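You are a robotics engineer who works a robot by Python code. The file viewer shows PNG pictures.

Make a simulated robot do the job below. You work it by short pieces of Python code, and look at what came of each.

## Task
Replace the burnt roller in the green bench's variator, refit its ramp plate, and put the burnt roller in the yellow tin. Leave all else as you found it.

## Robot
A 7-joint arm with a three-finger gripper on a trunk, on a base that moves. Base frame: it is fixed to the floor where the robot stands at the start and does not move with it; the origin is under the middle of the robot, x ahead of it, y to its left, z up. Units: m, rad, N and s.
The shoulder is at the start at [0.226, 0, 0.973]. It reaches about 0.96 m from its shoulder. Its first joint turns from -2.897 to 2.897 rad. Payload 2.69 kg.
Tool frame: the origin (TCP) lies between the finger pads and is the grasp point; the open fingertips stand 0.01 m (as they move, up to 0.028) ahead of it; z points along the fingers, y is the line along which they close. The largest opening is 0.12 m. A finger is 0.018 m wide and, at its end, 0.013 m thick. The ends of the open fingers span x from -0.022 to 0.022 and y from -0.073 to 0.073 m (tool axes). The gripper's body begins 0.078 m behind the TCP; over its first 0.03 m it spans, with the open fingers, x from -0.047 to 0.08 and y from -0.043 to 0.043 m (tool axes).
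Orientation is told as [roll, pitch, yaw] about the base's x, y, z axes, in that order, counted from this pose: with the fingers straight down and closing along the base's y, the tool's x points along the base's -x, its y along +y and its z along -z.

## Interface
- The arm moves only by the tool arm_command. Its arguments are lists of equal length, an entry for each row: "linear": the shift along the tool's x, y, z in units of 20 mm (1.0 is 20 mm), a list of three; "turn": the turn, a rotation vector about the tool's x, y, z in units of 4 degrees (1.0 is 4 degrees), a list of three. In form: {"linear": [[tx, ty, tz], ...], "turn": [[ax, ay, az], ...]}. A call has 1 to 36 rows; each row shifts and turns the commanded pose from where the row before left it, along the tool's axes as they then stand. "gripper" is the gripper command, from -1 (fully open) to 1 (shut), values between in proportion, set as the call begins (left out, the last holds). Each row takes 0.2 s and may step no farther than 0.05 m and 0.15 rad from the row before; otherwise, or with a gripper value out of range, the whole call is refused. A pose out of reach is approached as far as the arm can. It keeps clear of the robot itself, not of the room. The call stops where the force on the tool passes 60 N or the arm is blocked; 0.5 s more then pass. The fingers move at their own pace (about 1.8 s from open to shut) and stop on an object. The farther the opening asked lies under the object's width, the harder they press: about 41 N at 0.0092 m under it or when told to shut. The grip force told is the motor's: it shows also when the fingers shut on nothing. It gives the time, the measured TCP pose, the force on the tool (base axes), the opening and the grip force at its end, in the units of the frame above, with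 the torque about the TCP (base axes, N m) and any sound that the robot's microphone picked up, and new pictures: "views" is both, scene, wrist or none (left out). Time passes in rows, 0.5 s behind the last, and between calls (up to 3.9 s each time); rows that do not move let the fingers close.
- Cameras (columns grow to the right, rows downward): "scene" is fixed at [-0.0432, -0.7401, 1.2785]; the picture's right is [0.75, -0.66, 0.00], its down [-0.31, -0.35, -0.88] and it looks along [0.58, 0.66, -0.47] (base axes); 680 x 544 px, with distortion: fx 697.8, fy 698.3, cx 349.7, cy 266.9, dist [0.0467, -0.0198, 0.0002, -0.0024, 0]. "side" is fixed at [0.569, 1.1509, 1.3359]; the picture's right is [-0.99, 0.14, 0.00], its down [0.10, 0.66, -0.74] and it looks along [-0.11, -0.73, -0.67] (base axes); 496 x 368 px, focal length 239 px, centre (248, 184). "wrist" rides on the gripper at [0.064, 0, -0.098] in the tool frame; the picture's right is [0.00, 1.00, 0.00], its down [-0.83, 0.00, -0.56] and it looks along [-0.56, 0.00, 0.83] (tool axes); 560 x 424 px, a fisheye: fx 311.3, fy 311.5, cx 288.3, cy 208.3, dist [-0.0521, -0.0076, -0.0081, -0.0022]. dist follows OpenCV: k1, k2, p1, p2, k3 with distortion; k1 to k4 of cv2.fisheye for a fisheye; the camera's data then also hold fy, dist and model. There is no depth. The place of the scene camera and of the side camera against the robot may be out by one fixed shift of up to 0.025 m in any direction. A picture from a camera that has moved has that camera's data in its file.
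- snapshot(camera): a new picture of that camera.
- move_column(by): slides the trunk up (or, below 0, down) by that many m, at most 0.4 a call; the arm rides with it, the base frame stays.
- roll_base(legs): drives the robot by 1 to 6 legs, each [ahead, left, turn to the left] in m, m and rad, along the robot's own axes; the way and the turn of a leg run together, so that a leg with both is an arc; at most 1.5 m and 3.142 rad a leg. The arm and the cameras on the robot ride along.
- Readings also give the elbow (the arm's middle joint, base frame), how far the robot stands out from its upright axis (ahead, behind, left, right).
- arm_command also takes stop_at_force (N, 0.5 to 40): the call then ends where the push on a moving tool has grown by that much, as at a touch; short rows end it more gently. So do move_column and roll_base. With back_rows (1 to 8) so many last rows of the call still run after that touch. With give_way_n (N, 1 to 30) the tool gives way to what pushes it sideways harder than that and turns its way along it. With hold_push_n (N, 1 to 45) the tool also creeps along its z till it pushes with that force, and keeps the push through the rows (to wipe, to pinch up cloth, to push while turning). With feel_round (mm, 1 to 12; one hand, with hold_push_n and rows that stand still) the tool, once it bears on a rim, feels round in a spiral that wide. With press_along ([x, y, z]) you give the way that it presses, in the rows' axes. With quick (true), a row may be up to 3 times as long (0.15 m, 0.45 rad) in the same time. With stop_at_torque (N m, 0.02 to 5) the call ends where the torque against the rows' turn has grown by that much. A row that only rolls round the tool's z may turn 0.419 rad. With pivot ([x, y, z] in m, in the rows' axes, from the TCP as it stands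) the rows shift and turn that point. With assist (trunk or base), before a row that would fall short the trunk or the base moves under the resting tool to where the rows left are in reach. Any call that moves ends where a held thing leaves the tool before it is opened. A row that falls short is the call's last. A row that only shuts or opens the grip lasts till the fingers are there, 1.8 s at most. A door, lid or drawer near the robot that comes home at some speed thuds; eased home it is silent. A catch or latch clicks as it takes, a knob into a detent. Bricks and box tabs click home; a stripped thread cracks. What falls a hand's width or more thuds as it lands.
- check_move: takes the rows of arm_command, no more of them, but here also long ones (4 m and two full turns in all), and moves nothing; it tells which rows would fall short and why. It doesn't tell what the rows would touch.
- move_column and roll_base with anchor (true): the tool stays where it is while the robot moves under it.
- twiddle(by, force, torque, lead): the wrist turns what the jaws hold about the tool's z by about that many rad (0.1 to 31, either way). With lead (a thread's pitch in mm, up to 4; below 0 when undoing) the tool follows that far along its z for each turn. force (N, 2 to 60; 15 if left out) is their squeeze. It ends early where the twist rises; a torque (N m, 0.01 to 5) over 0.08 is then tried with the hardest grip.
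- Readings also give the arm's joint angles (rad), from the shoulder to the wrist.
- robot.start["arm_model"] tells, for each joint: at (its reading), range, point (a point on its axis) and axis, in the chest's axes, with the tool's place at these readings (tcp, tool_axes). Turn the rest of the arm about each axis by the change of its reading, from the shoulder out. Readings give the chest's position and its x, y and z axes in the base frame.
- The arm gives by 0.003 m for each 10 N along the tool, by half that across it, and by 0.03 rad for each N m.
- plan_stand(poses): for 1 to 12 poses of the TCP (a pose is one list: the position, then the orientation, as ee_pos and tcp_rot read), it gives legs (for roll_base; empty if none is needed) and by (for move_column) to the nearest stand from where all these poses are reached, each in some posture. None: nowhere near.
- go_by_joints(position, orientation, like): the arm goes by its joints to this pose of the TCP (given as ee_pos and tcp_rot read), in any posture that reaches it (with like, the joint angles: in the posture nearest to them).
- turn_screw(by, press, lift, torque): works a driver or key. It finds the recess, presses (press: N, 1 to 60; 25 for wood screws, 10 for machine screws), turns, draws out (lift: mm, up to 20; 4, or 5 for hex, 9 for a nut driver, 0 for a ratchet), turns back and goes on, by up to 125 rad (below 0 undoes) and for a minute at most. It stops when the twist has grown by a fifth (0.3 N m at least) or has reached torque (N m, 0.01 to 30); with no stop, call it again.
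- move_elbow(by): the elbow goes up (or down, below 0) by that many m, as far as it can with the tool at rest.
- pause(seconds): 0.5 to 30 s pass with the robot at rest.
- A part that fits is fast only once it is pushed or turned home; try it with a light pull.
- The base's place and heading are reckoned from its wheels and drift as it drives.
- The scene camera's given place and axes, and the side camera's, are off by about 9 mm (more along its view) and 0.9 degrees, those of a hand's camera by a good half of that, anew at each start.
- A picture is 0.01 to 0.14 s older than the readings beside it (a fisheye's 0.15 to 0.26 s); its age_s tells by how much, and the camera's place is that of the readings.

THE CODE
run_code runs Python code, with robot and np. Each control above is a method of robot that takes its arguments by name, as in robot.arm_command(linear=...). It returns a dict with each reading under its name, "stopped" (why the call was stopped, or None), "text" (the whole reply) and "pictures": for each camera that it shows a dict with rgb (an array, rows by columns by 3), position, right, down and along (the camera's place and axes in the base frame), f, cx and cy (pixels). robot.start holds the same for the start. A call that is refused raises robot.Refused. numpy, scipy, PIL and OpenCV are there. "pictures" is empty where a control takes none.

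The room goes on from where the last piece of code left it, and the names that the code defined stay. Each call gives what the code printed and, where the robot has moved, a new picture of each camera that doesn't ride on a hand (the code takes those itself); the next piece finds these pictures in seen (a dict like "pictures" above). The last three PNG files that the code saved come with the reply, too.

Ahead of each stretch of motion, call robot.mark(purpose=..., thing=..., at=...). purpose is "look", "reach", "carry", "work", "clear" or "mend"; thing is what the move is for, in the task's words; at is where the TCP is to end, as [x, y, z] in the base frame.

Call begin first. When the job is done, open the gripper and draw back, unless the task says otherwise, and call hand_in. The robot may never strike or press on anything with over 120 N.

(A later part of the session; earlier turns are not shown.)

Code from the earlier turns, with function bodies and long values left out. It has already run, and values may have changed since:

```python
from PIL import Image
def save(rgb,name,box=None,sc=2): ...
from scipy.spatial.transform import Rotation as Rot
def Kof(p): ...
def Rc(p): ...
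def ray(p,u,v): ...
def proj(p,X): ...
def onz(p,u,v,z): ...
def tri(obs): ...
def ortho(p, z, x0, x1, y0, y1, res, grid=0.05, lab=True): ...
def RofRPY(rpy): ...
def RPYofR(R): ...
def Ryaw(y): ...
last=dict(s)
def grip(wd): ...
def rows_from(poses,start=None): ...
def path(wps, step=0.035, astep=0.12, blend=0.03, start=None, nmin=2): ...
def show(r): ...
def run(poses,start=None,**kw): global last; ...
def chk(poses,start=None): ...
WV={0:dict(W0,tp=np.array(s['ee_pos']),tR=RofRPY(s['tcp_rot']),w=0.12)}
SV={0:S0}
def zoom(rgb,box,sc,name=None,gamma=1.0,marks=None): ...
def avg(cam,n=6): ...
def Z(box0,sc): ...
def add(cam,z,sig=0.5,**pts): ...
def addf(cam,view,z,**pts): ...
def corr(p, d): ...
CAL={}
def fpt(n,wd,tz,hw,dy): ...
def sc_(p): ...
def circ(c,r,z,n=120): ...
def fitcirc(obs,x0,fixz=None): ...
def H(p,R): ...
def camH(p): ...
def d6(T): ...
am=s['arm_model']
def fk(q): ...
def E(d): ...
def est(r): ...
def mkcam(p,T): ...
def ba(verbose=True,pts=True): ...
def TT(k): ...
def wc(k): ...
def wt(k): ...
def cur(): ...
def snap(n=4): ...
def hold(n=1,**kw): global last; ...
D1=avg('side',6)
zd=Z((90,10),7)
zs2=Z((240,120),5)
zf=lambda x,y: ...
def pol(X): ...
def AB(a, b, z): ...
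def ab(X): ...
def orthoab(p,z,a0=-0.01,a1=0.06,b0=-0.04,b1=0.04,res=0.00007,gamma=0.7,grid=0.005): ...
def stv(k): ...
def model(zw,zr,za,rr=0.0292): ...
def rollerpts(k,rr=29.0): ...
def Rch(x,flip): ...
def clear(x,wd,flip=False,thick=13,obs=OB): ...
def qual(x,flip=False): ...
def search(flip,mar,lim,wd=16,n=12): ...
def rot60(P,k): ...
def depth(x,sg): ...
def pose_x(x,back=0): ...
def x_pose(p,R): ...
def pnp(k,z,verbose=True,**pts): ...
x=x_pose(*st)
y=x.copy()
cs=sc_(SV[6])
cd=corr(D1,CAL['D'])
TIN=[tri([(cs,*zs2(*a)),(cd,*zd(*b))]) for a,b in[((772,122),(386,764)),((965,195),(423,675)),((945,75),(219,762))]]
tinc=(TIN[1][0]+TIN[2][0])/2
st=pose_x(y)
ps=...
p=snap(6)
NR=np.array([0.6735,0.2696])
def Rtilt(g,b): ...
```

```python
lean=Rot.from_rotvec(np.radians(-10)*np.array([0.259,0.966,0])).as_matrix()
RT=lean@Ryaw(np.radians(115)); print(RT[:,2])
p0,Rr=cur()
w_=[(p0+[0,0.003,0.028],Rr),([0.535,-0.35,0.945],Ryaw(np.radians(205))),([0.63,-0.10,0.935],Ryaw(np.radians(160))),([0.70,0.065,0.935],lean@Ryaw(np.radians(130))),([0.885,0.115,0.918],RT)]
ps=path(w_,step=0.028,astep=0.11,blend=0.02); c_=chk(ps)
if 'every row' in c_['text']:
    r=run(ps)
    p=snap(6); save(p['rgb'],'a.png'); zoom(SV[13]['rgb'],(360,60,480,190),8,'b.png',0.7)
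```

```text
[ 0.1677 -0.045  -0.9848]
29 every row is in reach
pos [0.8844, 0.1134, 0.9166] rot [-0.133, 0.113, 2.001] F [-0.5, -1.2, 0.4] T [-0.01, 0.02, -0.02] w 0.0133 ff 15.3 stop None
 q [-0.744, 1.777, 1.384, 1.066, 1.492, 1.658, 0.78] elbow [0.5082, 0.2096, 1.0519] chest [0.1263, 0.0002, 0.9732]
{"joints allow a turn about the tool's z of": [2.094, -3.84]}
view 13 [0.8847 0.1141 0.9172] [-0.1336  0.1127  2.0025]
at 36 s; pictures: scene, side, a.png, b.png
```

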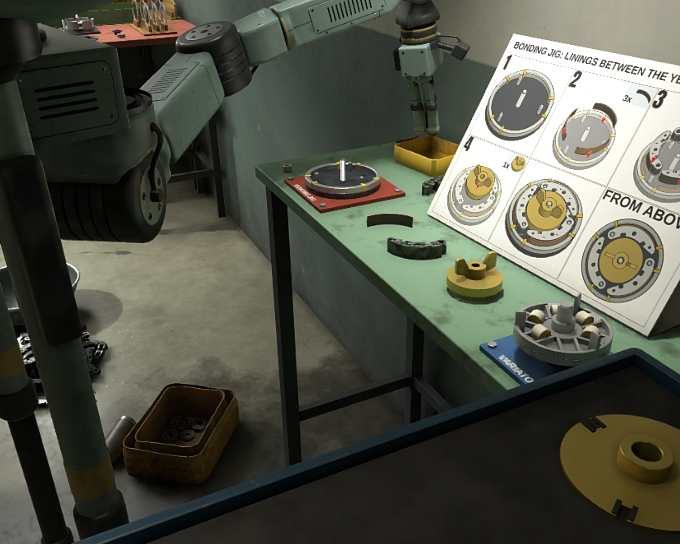

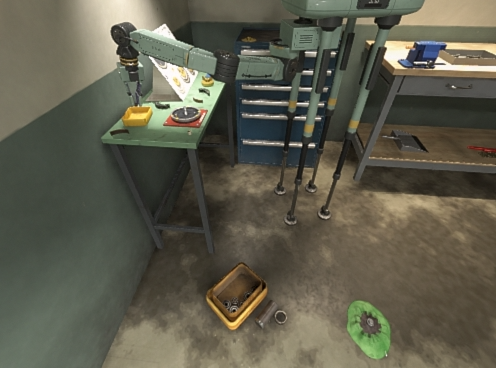

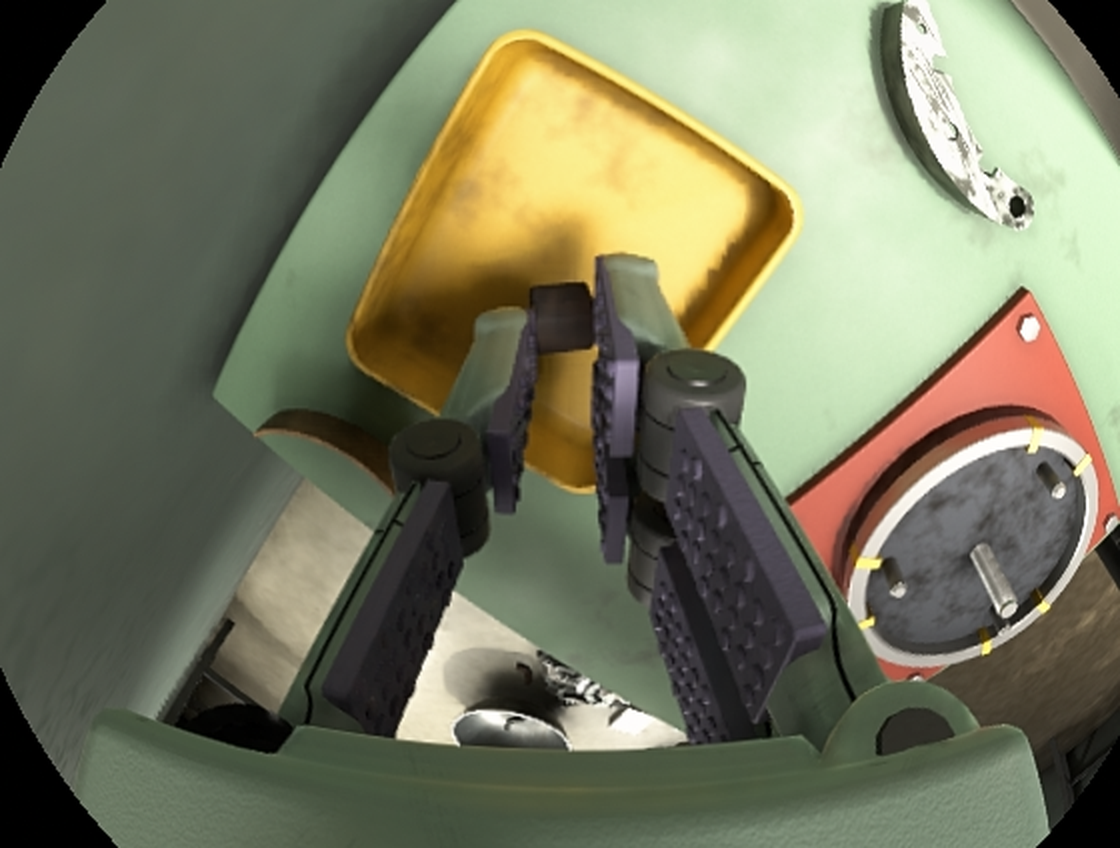

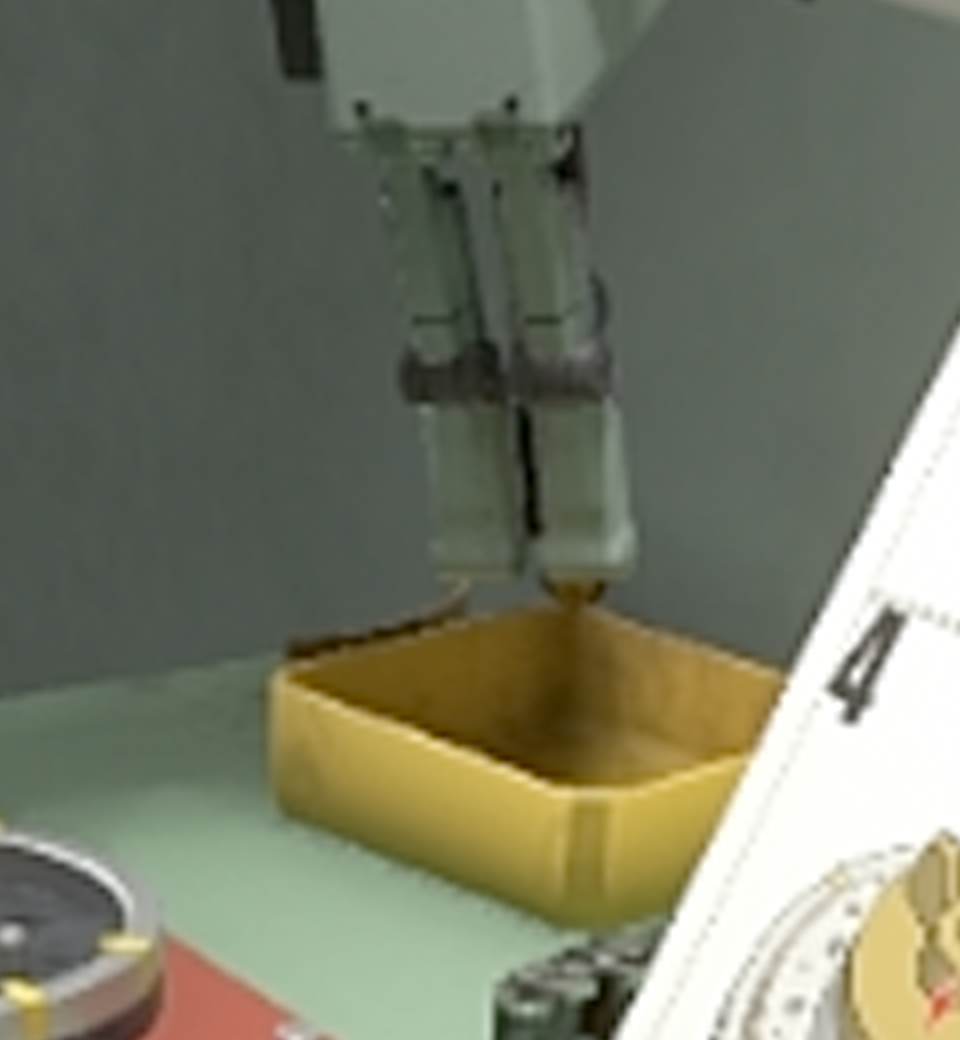

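```python
c13=wc(13)
print([onz(c13,*zf(*a),0.853) for a in[(520,32),(802,212),(346,345),(585,492)]])
p0,Rr=cur()
ps=path([([0.888,0.114,0.870],RT)],step=0.005)+[(np.array([0.888,0.114,z]),RT) for z in np.arange(0.868,0.8565,-0.0018)]
r=run(ps,stop_at_force=2.5)
print(cur()[0])
p=snap(4); save(p['rgb'],'a.png')
```

```text
[array([0.9388, 0.0507, 0.853 ]), array([0.8483, 0.0602, 0.853 ]), array([0.9522, 0.1618, 0.853 ]), array([0.8599, 0.1719, 0.853 ])]
pos [0.8886, 0.1159, 0.8621] rot [-0.133, 0.113, 2.001] F [-0.3, 0.4, 1.4] T [0.03, -0.03, 0.02] w 0.0133 ff 15.6 stop stopped in row 18: the force on the tool changed by as much as was asked; the commanded pose now lies on the row's line, as far along as the tool got
 q [-0.768, 1.703, 1.428, 1.127, 1.531, 1.585, 0.759] elbow [0.5071, 0.2253, 1.0257] chest [0.1263, 0.0002, 0.9732]
{"joints allow a turn about the tool's z of": [2.094, -3.665], 'stopped in row 18': "the force on the tool changed by as much as was asked; the commanded pose now lies on the row's line, as far along as the tool got"}
[0.8877 0.1158 0.8619]
view 14 [0.8877 0.1158 0.8619] [-0.1325  0.1111  2.0027]
at 40 s; pictures: scene, side, a.png
```

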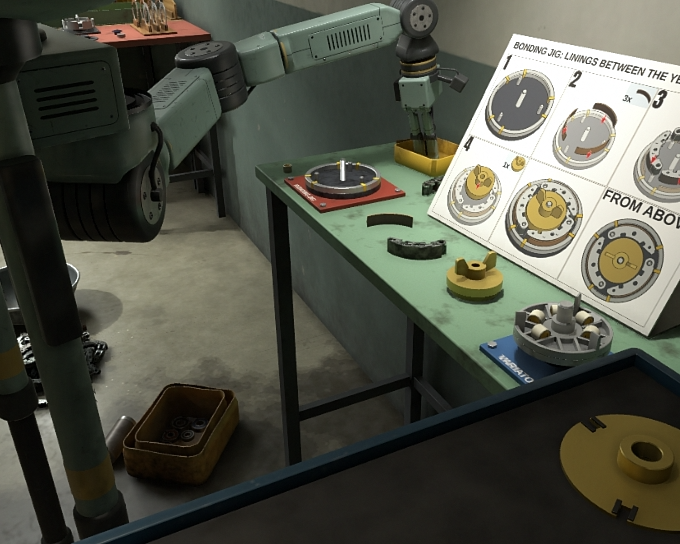

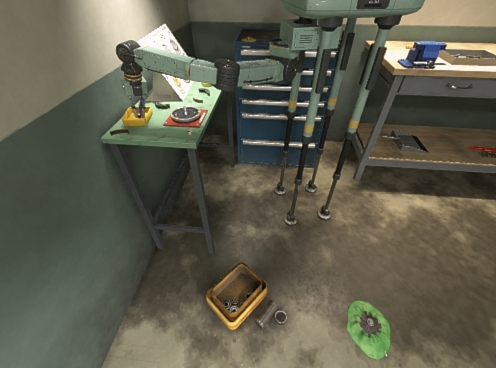

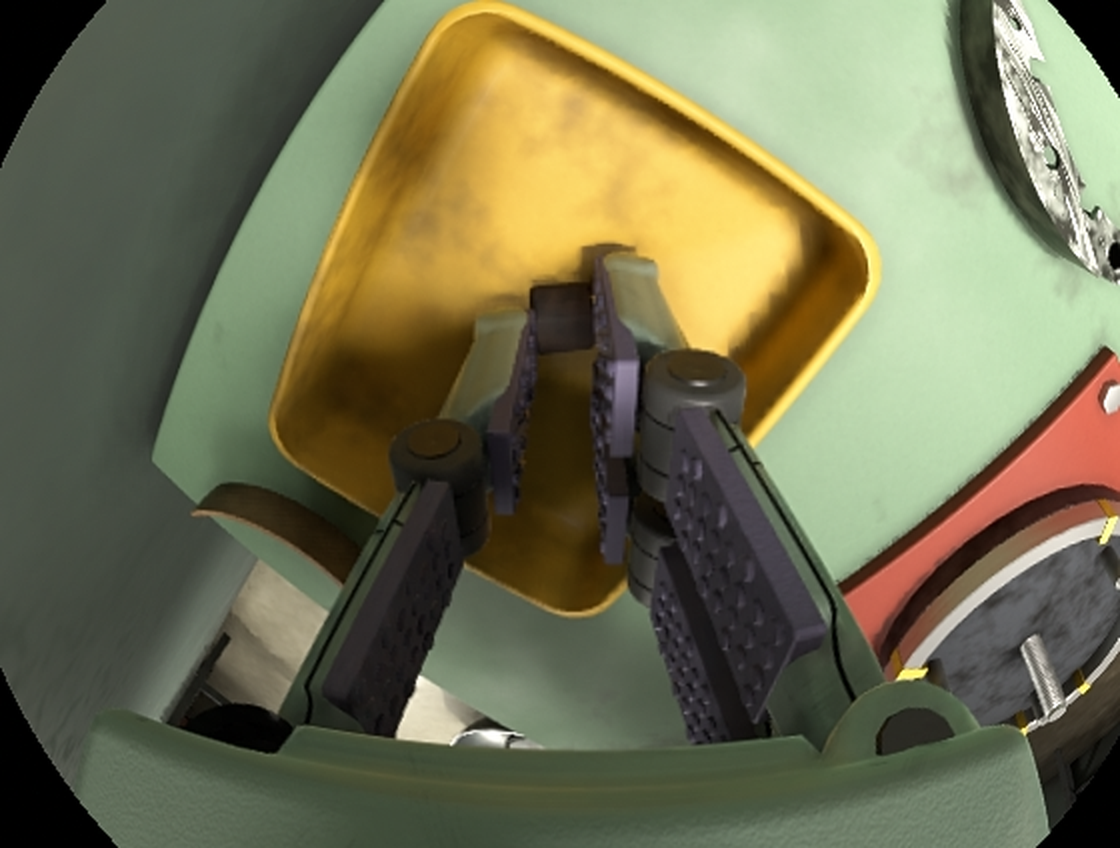

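```python
p0,Rr=cur()
robot.mark(purpose='clear',thing='burnt roller',at=[0.88,0.118,0.91])
r=run([(p0,Rr)]*2+path([([0.881,0.118,0.908],RT)],step=0.025),gripper=grip(0.028))
p=snap(3); save(p['rgb'],'a.png',sc=1.5)
RN=Ryaw(np.radians(165)); NRt=NR+0.0065*RN[:2,0]
robot.mark(purpose='reach',thing='new roller',at=[*NRt,0.853])
r=run(path([([0.83,0.17,0.925],lean@Ryaw(np.radians(128))),([0.71,0.255,0.92],RN),([*NRt,0.888],RN)],step=0.035))
p=snap(8); save(p['rgb'],'b.png'); zoom(SV[16]['rgb'],(240,90,340,200),9,'c.png',0.6)
```

```text
pos [0.8817, 0.1175, 0.9091] rot [-0.133, 0.112, 1.992] F [0.3, -0.5, -0.2] T [0.03, 0.0, -0.01] w 0.0275 ff 0.0 stop None
 q [-0.766, 1.765, 1.391, 1.098, 1.491, 1.644, 0.782] elbow [0.5024, 0.2181, 1.0475] chest [0.1263, 0.0002, 0.9732]
{"joints allow a turn about the tool's z of": [2.094, -3.84]}
view 15 [0.8814 0.1177 0.9083] [-0.1332  0.1122  1.9929]
pos [0.6796, 0.2674, 0.8879] rot [-0.002, -0.001, 2.875] F [0.1, -1.7, 0.2] T [0.01, 0.02, 0.01] w 0.0275 ff 0.0 stop None
 q [-1.374, 1.812, 1.415, 1.623, 1.321, 1.709, -0.021] elbow [0.3284, 0.334, 1.0647] chest [0.1263, 0.0002, 0.9732]
{"joints allow a turn about the tool's z of": [2.967, -2.269]}
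view 16 [0.6792 0.2677 0.8875] [-0.0018 -0.0001  2.8767]
at 45 s; pictures: scene, side, a.png, b.png, c.png
```

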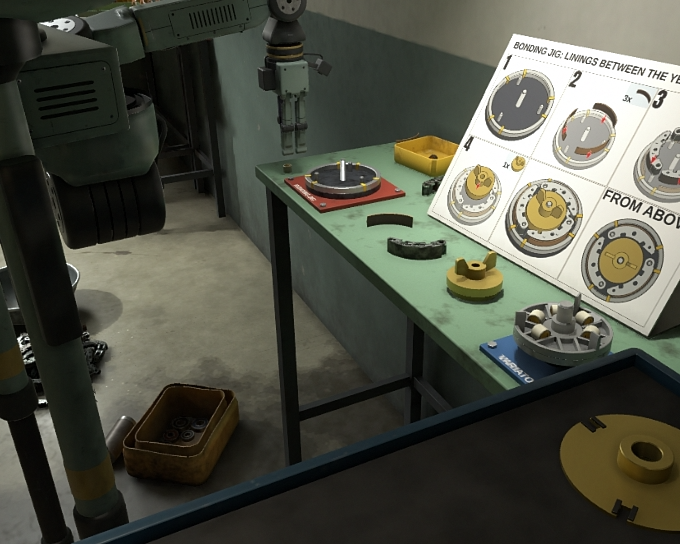

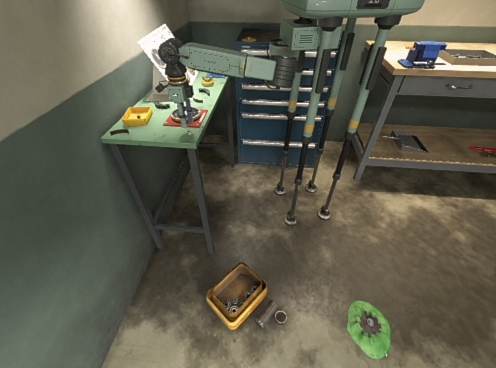

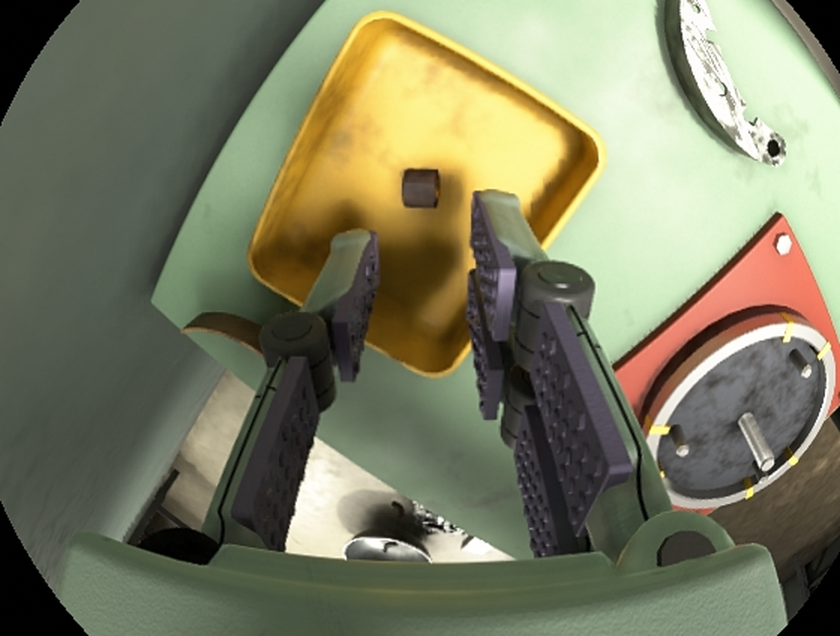

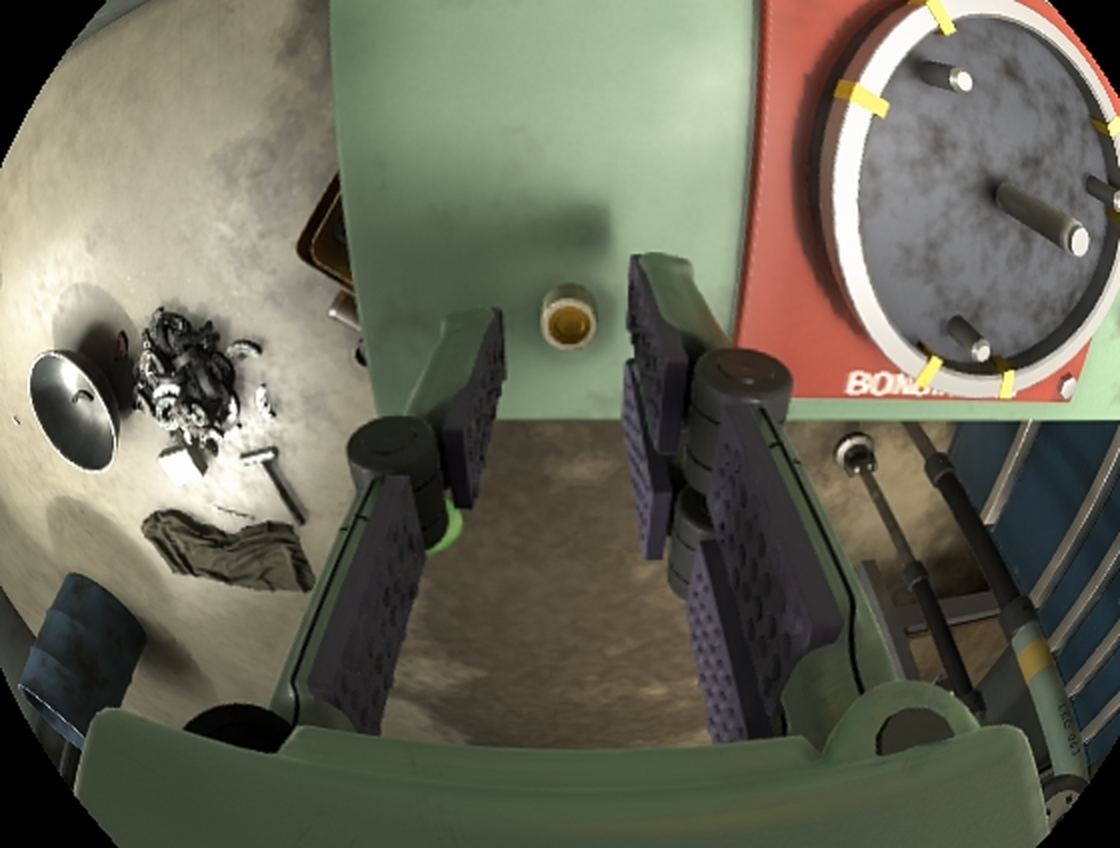

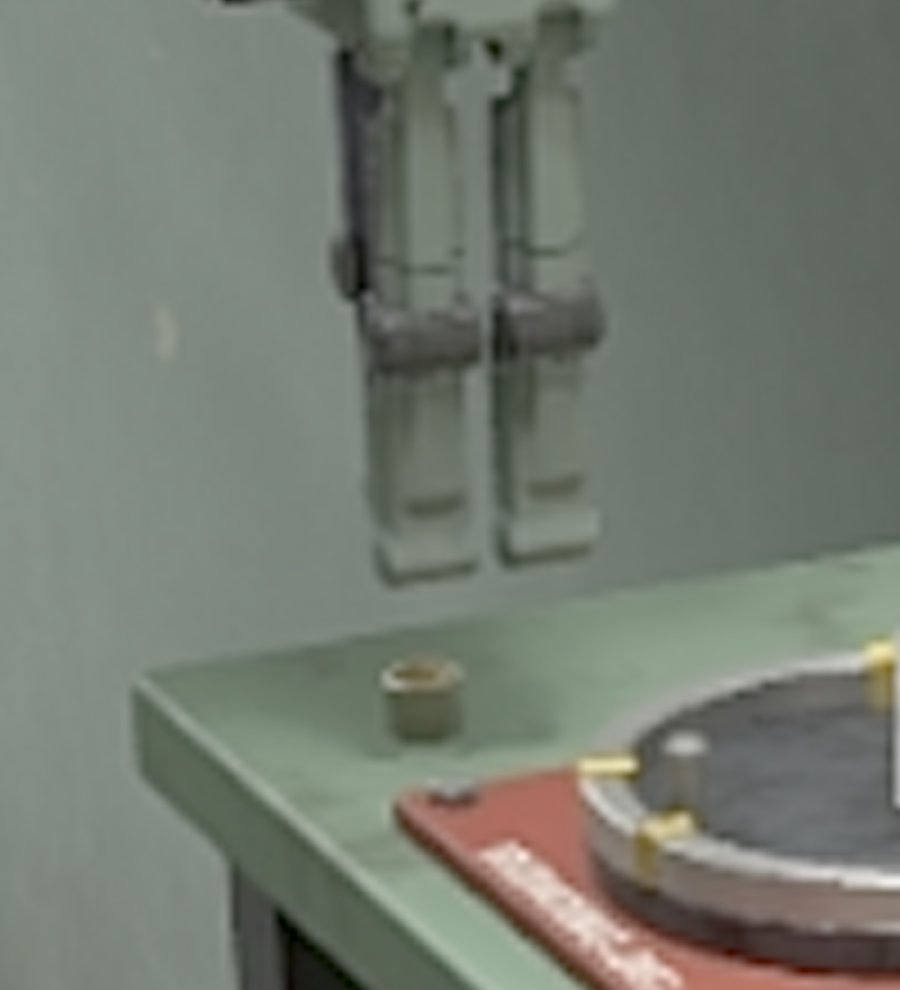

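```python
z15=lambda x,y:(x/1.5-.17,y/1.5-.17)
add(16,zf,0.6,roller=(569,323),jpin=(1079,241),jp1=(962,80),jp2=(981,350),jb2=(1068,388))
add(13,zf,0.6,jpin=(1008,609),jp1=(899,591),jp3=(1059,491),jb3=(1029,328),shoe2=(1017,207),benchBL=(214,395))
add(14,zf,0.7,jpin=(1055,712),benchBL=(153,459))
add(15,z15,0.7,jpin=(767,463),jp1=(682,451),jp3=(806,372),jb3=(784,244),shoe2=(774,148))
add('S',zs2,0.6,jp2=(381,263),jp3=(607,285),jp1=(547,211),jb3=(784,346),jb2=(412,418))
ba(pts=['roller','jpin','jp1','jp2','jp3','jb2','jb3','benchBL','shaft','shoe2','bFL'])
zoom(WV[16]['rgb'],(255,130,315,190),15,'a.png',0.8)
Image.fromarray(ortho(wc(16),0.82,0.6,0.8,0.16,0.36,0.0002,0.01)).save('b.png')
```

```text
res 1 shR [ 1.0374 -0.3326]
  res 1 bBR [ 1.138  -0.0594]
  res S g1i [1.2461 0.0835]
  res 5 wn [0.1658 1.6745]
  res 6 wE [-1.1533  0.411 ]
  res 8 wB [-0.1476 -1.2581]
  fres S 1 A2 [-1.603   0.2018]
  fres 2 2 B2 [-0.7328  1.8273]
  fres 3 3 A1 [ 1.3792 -0.388 ]
cost 124.65611327059715 559
W [ 0.0018 -0.0014 -0.0028 -0.0108  0.0075 -0.0036] +- [0.0002 0.0006 0.0008 0.0015 0.0011 0.0011]
S [-0.0007  0.0175 -0.0097  0.0072 -0.0114  0.0088] +- [0.0012 0.0018 0.0016 0.0018 0.0012 0.0018]
D [ 0.0043 -0.0021  0.0012 -0.0163  0.007   0.0073] +- [0.006  0.0067 0.0104 0.0057 0.0067 0.0088]
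hw 0.0087 +- 0.0001
dy 0.0006 +- 0.0001
tz {0: (0.12, 0.0092), 1: (0.0702, 0.0248), 2: (0.0441, 0.028), 3: (0.0287, 0.0279), 5: (0.0188, 0.0297), 6: (0.0188, 0.0278), 7: (0.0159, 0.0273)}
view 0 [ 0.0002  0.0001  0.      0.0009 -0.0007  0.0001]
view 1 [ 0.0004  0.0014  0.0003 -0.0009  0.0067 -0.0024]
view 2 [ 0.0001 -0.0005 -0.0003  0.0007 -0.0002 -0.0001]
view 3 [ 0.0001 -0.0004  0.0007  0.0002  0.     -0.0008]
view 4 [ 0.     -0.0003  0.0002  0.0004 -0.     -0.0004]
view 5 [-0.0006 -0.     -0.001  -0.0029 -0.0024  0.0007]
view 6 [-0.0005 -0.0001 -0.0004  0.0007 -0.0006  0.0005]
view 7 [-0.      0.0001 -0.0001 -0.0003 -0.0004  0.0057]
view 8 [ 0.0004  0.0001  0.0002  0.0003  0.0007 -0.0006]
view 9 [-0.     -0.     -0.      0.      0.0001  0.0004]
view 10 [-0.0004 -0.0004  0.0002  0.0004  0.     -0.0005]
view 13 [-0.0007  0.0004 -0.0008 -0.0014 -0.0008  0.    ]
view 14 [ 0.0003 -0.0001  0.0001  0.0002  0.0002  0.0003]
view 15 [ 0.0002 -0.0002  0.0006  0.0009  0.0003 -0.0003]
view 16 [ 0.0004  0.     -0.0001 -0.      0.0001 -0.0007]
bFL [ 0.4866 -0.3629  0.8298] [0.0002 0.0003 0.0011]
shaft [ 0.5221 -0.4239  0.8939] [0.0002 0.0002 0.001 ]
roller [0.6717 0.269  0.8324] [0.0006 0.0005 0.0014]
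jpin [0.6881 0.13   0.8737] [0.0005 0.0004 0.0011]
jp1 [0.7268 0.1555 0.8531] [0.0005 0.0004 0.0012]
jp2 [0.648  0.1516 0.8539] [0.0009 0.0008 0.0014]
jb2 [0.6029 0.0808 0.8304] [0.0009 0.0011 0.0013]
jp3 [0.6913 0.083  0.8539] [0.001  0.0005 0.0014]
jb3 [0.7385 0.043  0.83  ] [0.0009 0.0005 0.0015]
shoe2 [0.7883 0.0166 0.8554] [0.0145 0.006  0.0227]
benchBL [1.0253 0.2457 0.8159] [0.0038 0.0054 0.0052]
at 45 s; pictures: a.png, b.png
```

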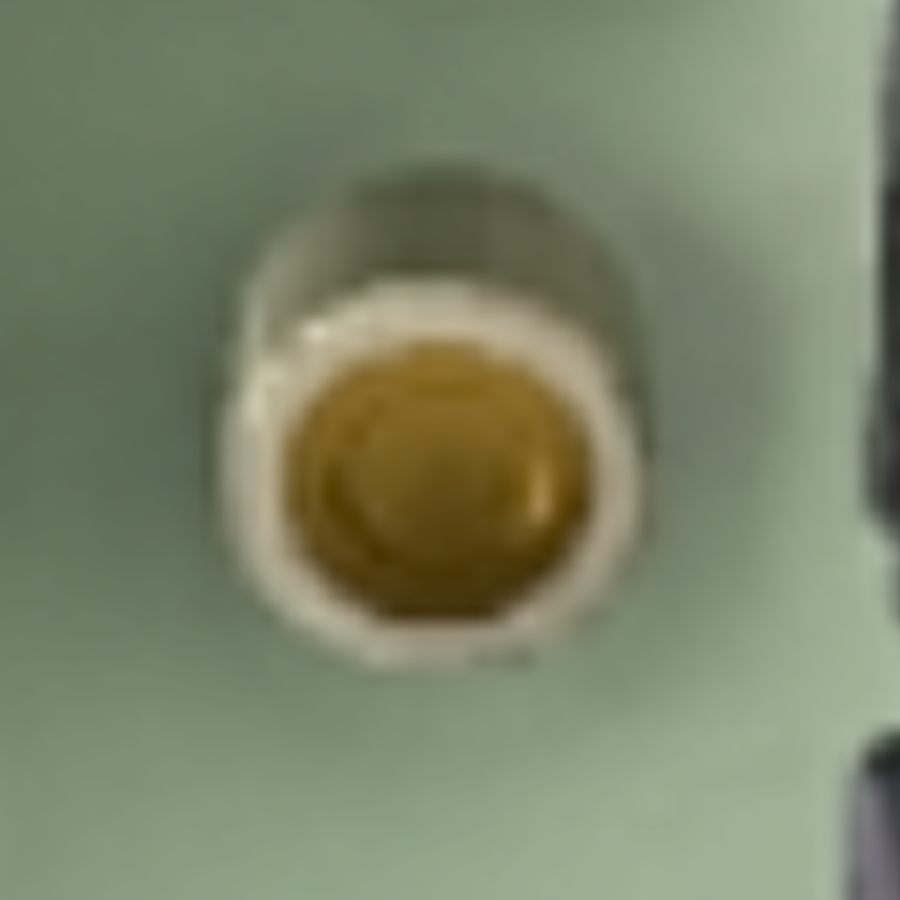

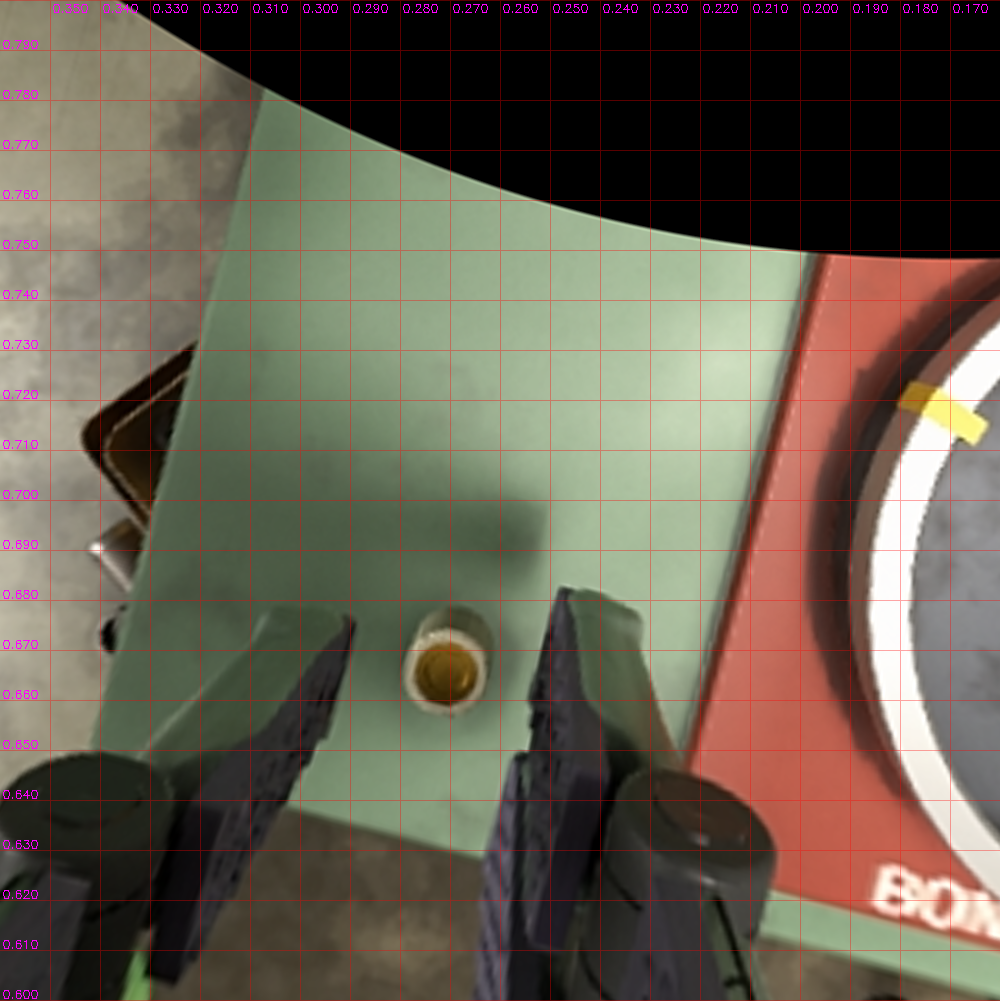

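```python
lim=np.array(am['range'])
def iksim(q,poses):
    q=np.array(q,float); out=[]
    for p_,R_ in poses:
        for it in range(20):
            T=fk(q); e=np.r_[p_-T[:3,3],Rot.from_matrix(R_@T[:3,:3].T).as_rotvec()]
            J=np.array([np.r_[(T2:=fk(q+1e-5*np.eye(7)[i]))[:3,3]-T[:3,3],Rot.from_matrix(T2[:3,:3]@T[:3,:3].T).as_rotvec()]/1e-5 for i in range(7)]).T
            q=np.clip(q+J.T@np.linalg.solve(J@J.T+1e-5*np.eye(6),e),lim[:,0],lim[:,1])
            if np.linalg.norm(e)<1e-4: break
        out.append(q.copy())
    return np.array(out)
NR=onz(wc(16),*Z((255,130),15)(434,478),0.833); print(NR)
LAY=np.array([0.700,0.258]); rc=np.array([-0.0065,0,0.027])   # roller centre in the tool frame
def at(c,R_): return (np.array(c)-R_@rc,R_)
g0=at([NR[0],NR[1],0.8265],RN)
for g in(165,150,140):
    w_=[at([NR[0]+0.003,NR[1]-0.001,0.843],Rtilt(165,3)),at([0.688,0.263,0.853],Rtilt((165+g)/2,40)),at([*LAY,0.846],Rtilt(g,74))]
    ps=path(w_,step=0.012,astep=0.09,blend=0.005,start=g0); Q=iksim(last['joint angles'],[g0]+ps); print(g,len(ps),Q[-1],np.abs(np.diff(Q,axis=0)).max(0),np.abs(Q[:,5]).min())
st=stv(16)
r=run(path([(g0[0]+[0,0,0.015],RN),g0],step=0.01,blend=0.004,start=st),start=st)
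p=snap(6); zoom(p['rgb'],(230,110,340,220),9,'a.png',0.7)
print(onz(wc(17),*[0,0],0.833)*0, proj(wt(17),[[-0.0065,0,0.0205]]))
```

```text
[0.6717 0.2692 0.833 ]
165 17 [-2.0102  0.989   1.3835  2.1632  1.627   0.7739  0.3419] [0.0547 0.0752 0.0305 0.0567 0.0316 0.066  0.0719] 0.773902403874862
150 17 [-1.8792  0.9488  1.2306  1.9442  1.2813  1.0216  0.7339] [0.0497 0.0749 0.0327 0.0466 0.037  0.0593 0.0919] 1.0216393346711472
140 18 [-1.7746  0.9718  1.1558  1.7821  1.1273  1.1876  0.9104] [0.0474 0.0641 0.0314 0.0414 0.0444 0.0538 0.0873] 1.1741137569436673
pos [0.6795, 0.2679, 0.8538] rot [-0.001, -0.001, 2.884] F [-1.0, 0.3, 0.1] T [-0.02, -0.01, 0.0] w 0.0275 ff 0.1 stop None
 q [-1.382, 1.772, 1.459, 1.66, 1.361, 1.663, -0.042] elbow [0.3228, 0.3369, 1.0482] chest [0.1263, 0.0002, 0.9732]
{"joints allow a turn about the tool's z of": [2.967, -2.967]}
view 17 [0.6788 0.2673 0.8536] [-0.0014 -0.0009  2.8846]
[0. 0. 0.] [[282.1    191.6659]]
at 46 s; pictures: scene, side, a.png
```

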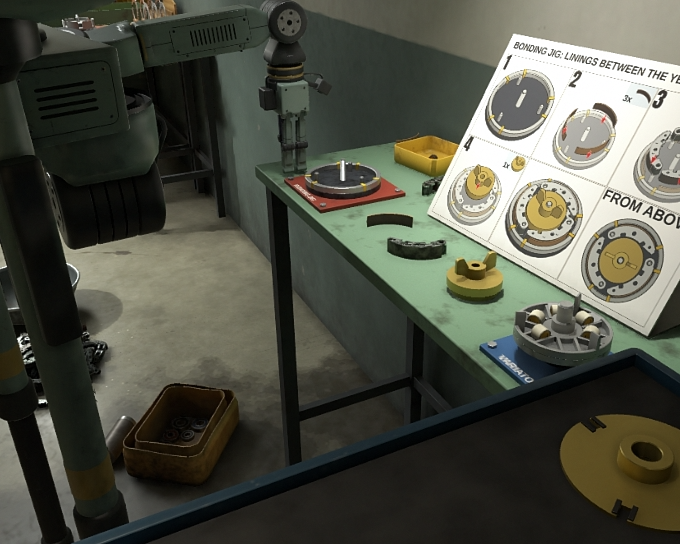

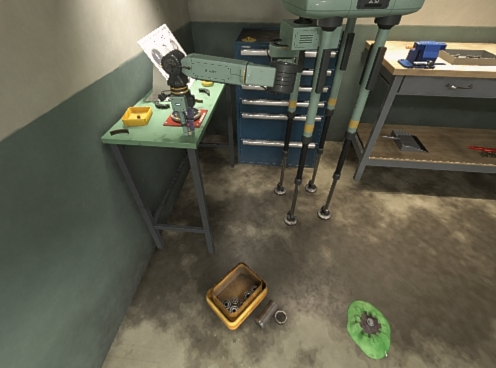

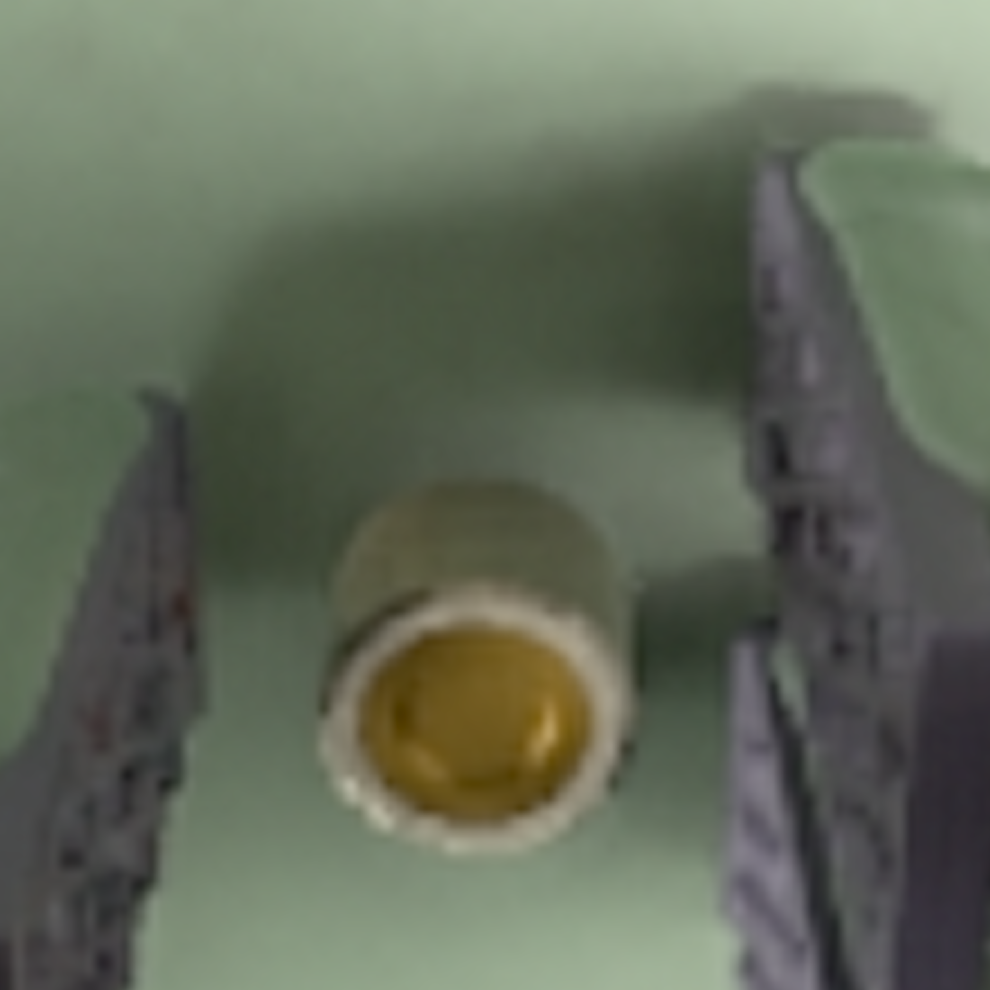

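```python
p0,Rr=cur()
r=run([(p0+Rr@[0.0008,0.0003,0],Rr)]*4,gripper=grip(0.0115))
p=snap(4); zoom(p['rgb'],(230,110,340,220),9,'a.png',0.7)
GL=147; RL=Rtilt(GL,72)
w_=[at([NR[0]+0.003,NR[1]-0.001,0.840],Rtilt(165,3)),at([0.688,0.263,0.850],Rtilt(156,40)),at([*LAY,0.844],RL)]
ps=path(w_,step=0.012,astep=0.09,blend=0.005); c_=chk(ps)
if 'every row' in c_['text'] and 0.0148<r['gripper_width']<0.017:
    robot.mark(purpose='carry',thing='new roller',at=at([*LAY,0.836],RL)[0].tolist())
    r=run(ps)
    p=snap(6); save(p['rgb'],'b.png'); zoom(SV[19]['rgb'],(220,110,340,200),9,'c.png',0.6)
```

```text
pos [0.6795, 0.268, 0.8537] rot [-0.001, -0.001, 2.884] F [0.0, -0.5, 0.6] T [-0.01, -0.01, -0.02] w 0.016 ff 14.6 stop None
 q [-1.384, 1.772, 1.459, 1.66, 1.361, 1.663, -0.04] elbow [0.3228, 0.3369, 1.0482] chest [0.1263, 0.0002, 0.9732]
{'mean force': [0.21, 0.0, -0.06], "joints allow a turn about the tool's z of": [2.967, -2.967]}
view 18 [0.6784 0.268  0.8536] [-0.0014 -0.0009  2.8846]
17 every row is in reach
pos [0.6807, 0.2693, 0.8589] rot [0.006, 1.259, 2.567] F [0.1, -0.4, -0.3] T [-0.02, 0.01, -0.01] w 0.016 ff 14.3 stop None
 q [-1.845, 0.977, 1.213, 1.902, 1.243, 1.077, 0.766] elbow [0.1715, 0.3043, 0.7812] chest [0.1264, 0.0002, 0.9732]
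{"joints allow a turn about the tool's z of": [2.269, -4.887]}
view 19 [0.6802 0.2691 0.8585] [0.0078 1.2583 2.5701]
at 51 s; pictures: scene, side, a.png, b.png, c.png
```

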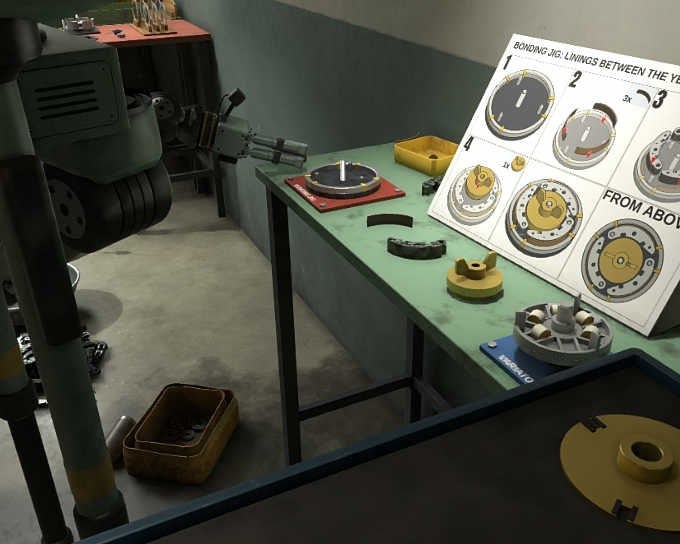

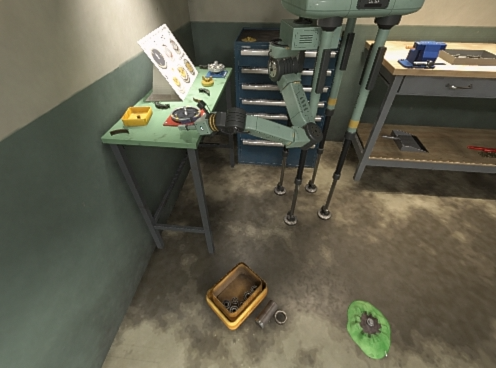

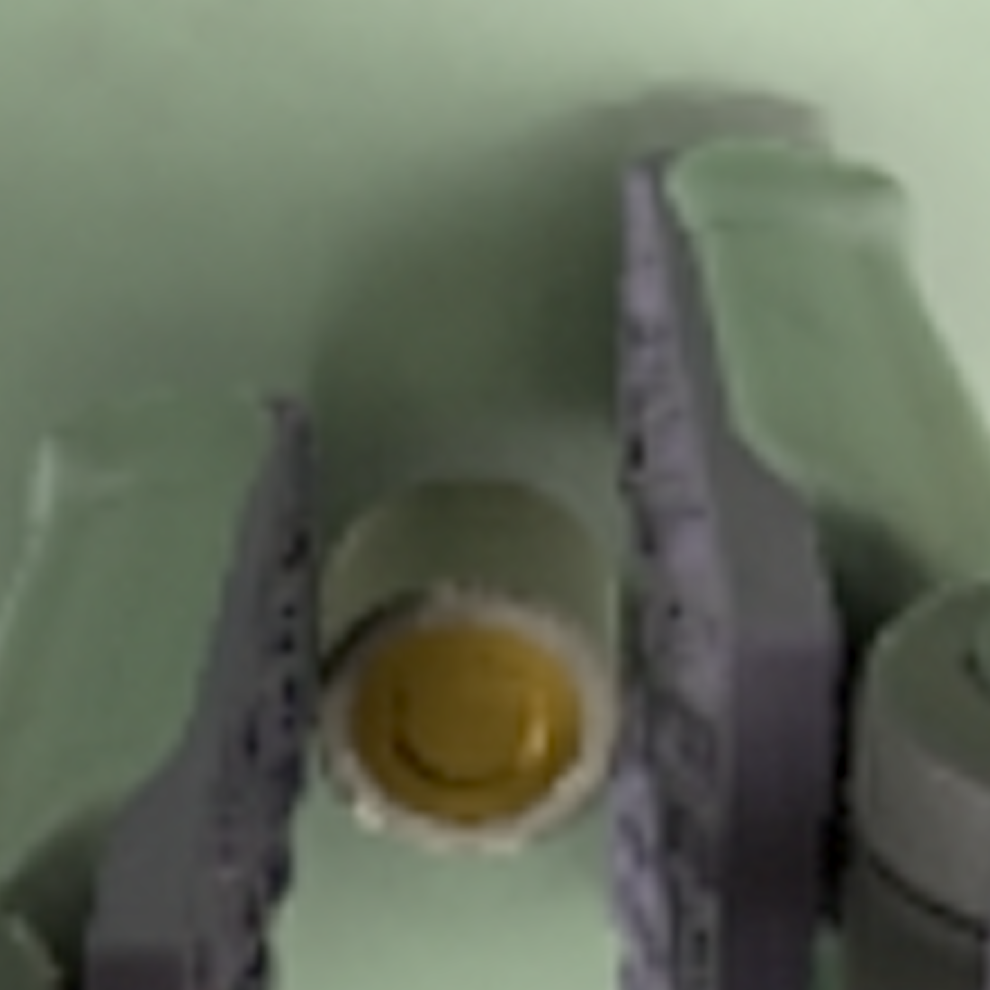

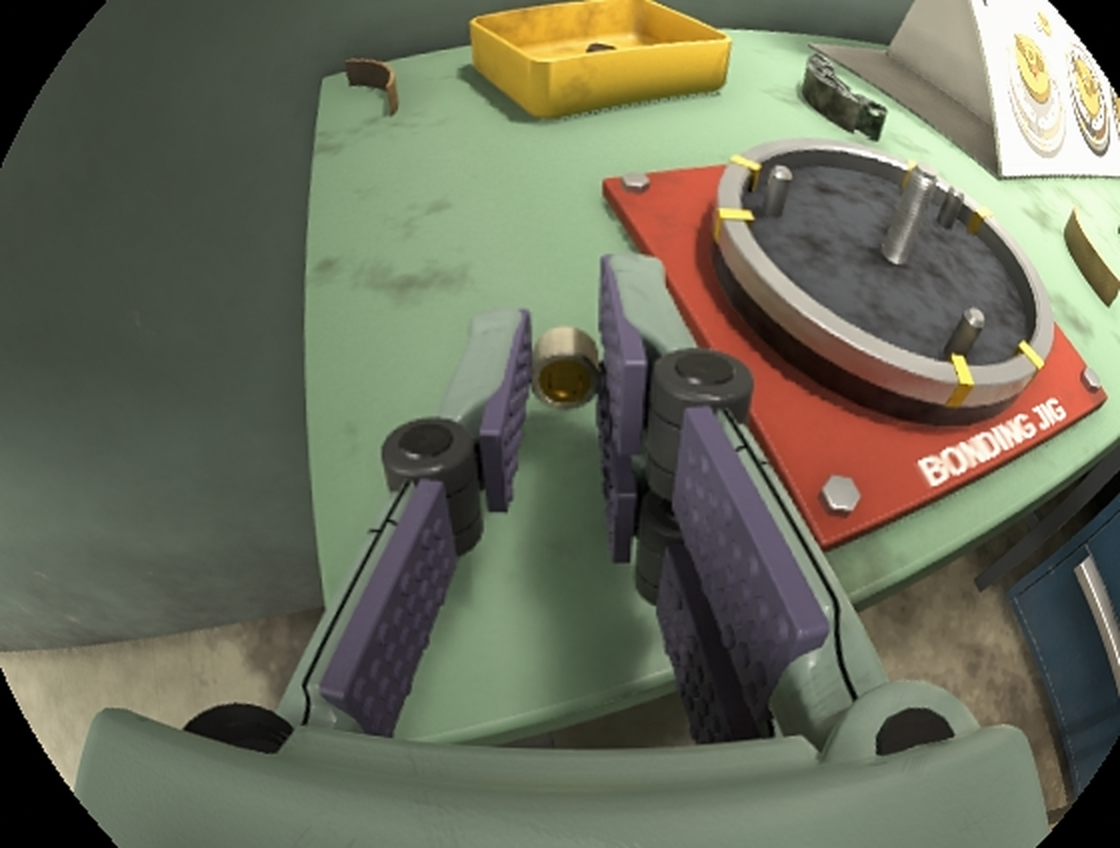

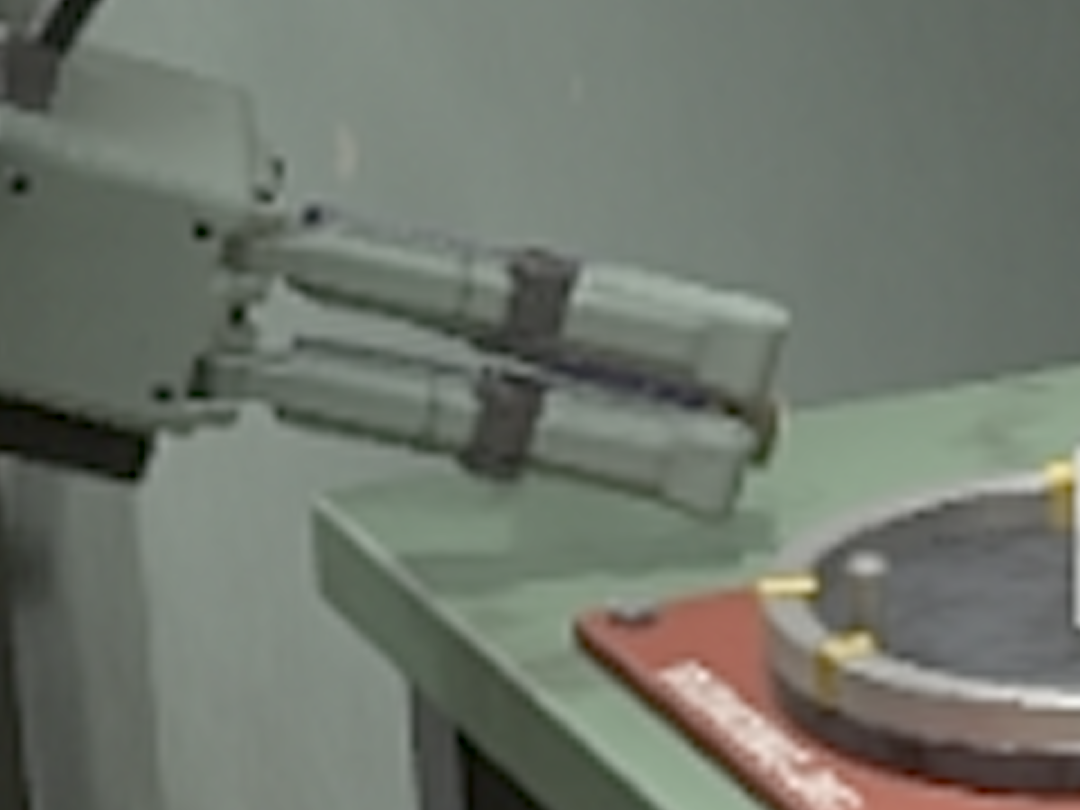

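```python
p0,Rr=cur()
r=run(path([(p0+[0,0,-0.0082],Rr)],step=0.002),stop_at_force=2.5)
r=hold(4,gripper=grip(0.0205))
p=snap(6); zoom(p['rgb'],(220,120,350,250),8,'a.png',0.7); zoom(SV[20]['rgb'],(250,125,330,195),12,'c.png',0.6)
```

```text
pos [0.6799, 0.2695, 0.8499] rot [0.008, 1.257, 2.571] F [0.0, -0.3, 0.0] T [-0.01, 0.01, 0.02] w 0.016 ff 14.3 stop None
 q [-1.852, 0.963, 1.225, 1.899, 1.251, 1.075, 0.78] elbow [0.1743, 0.303, 0.7784] chest [0.1263, 0.0002, 0.9732]
{"joints allow a turn about the tool's z of": [2.269, -5.061]}
pos [0.6799, 0.2695, 0.8498] rot [0.008, 1.257, 2.571] F [-0.3, 0.6, -0.3] T [0.0, -0.03, -0.01] w 0.0203 ff 0.0 stop None
 q [-1.852, 0.963, 1.227, 1.899, 1.251, 1.075, 0.78] elbow [0.1743, 0.303, 0.7784] chest [0.1263, 0.0002, 0.9732]
{'mean force': [0.29, -0.33, -0.28], "joints allow a turn about the tool's z of": [2.269, -5.061]}
view 20 [0.68   0.2694 0.8494] [0.0104 1.2572 2.5745]
at 54 s; pictures: scene, side, a.png, c.png
```

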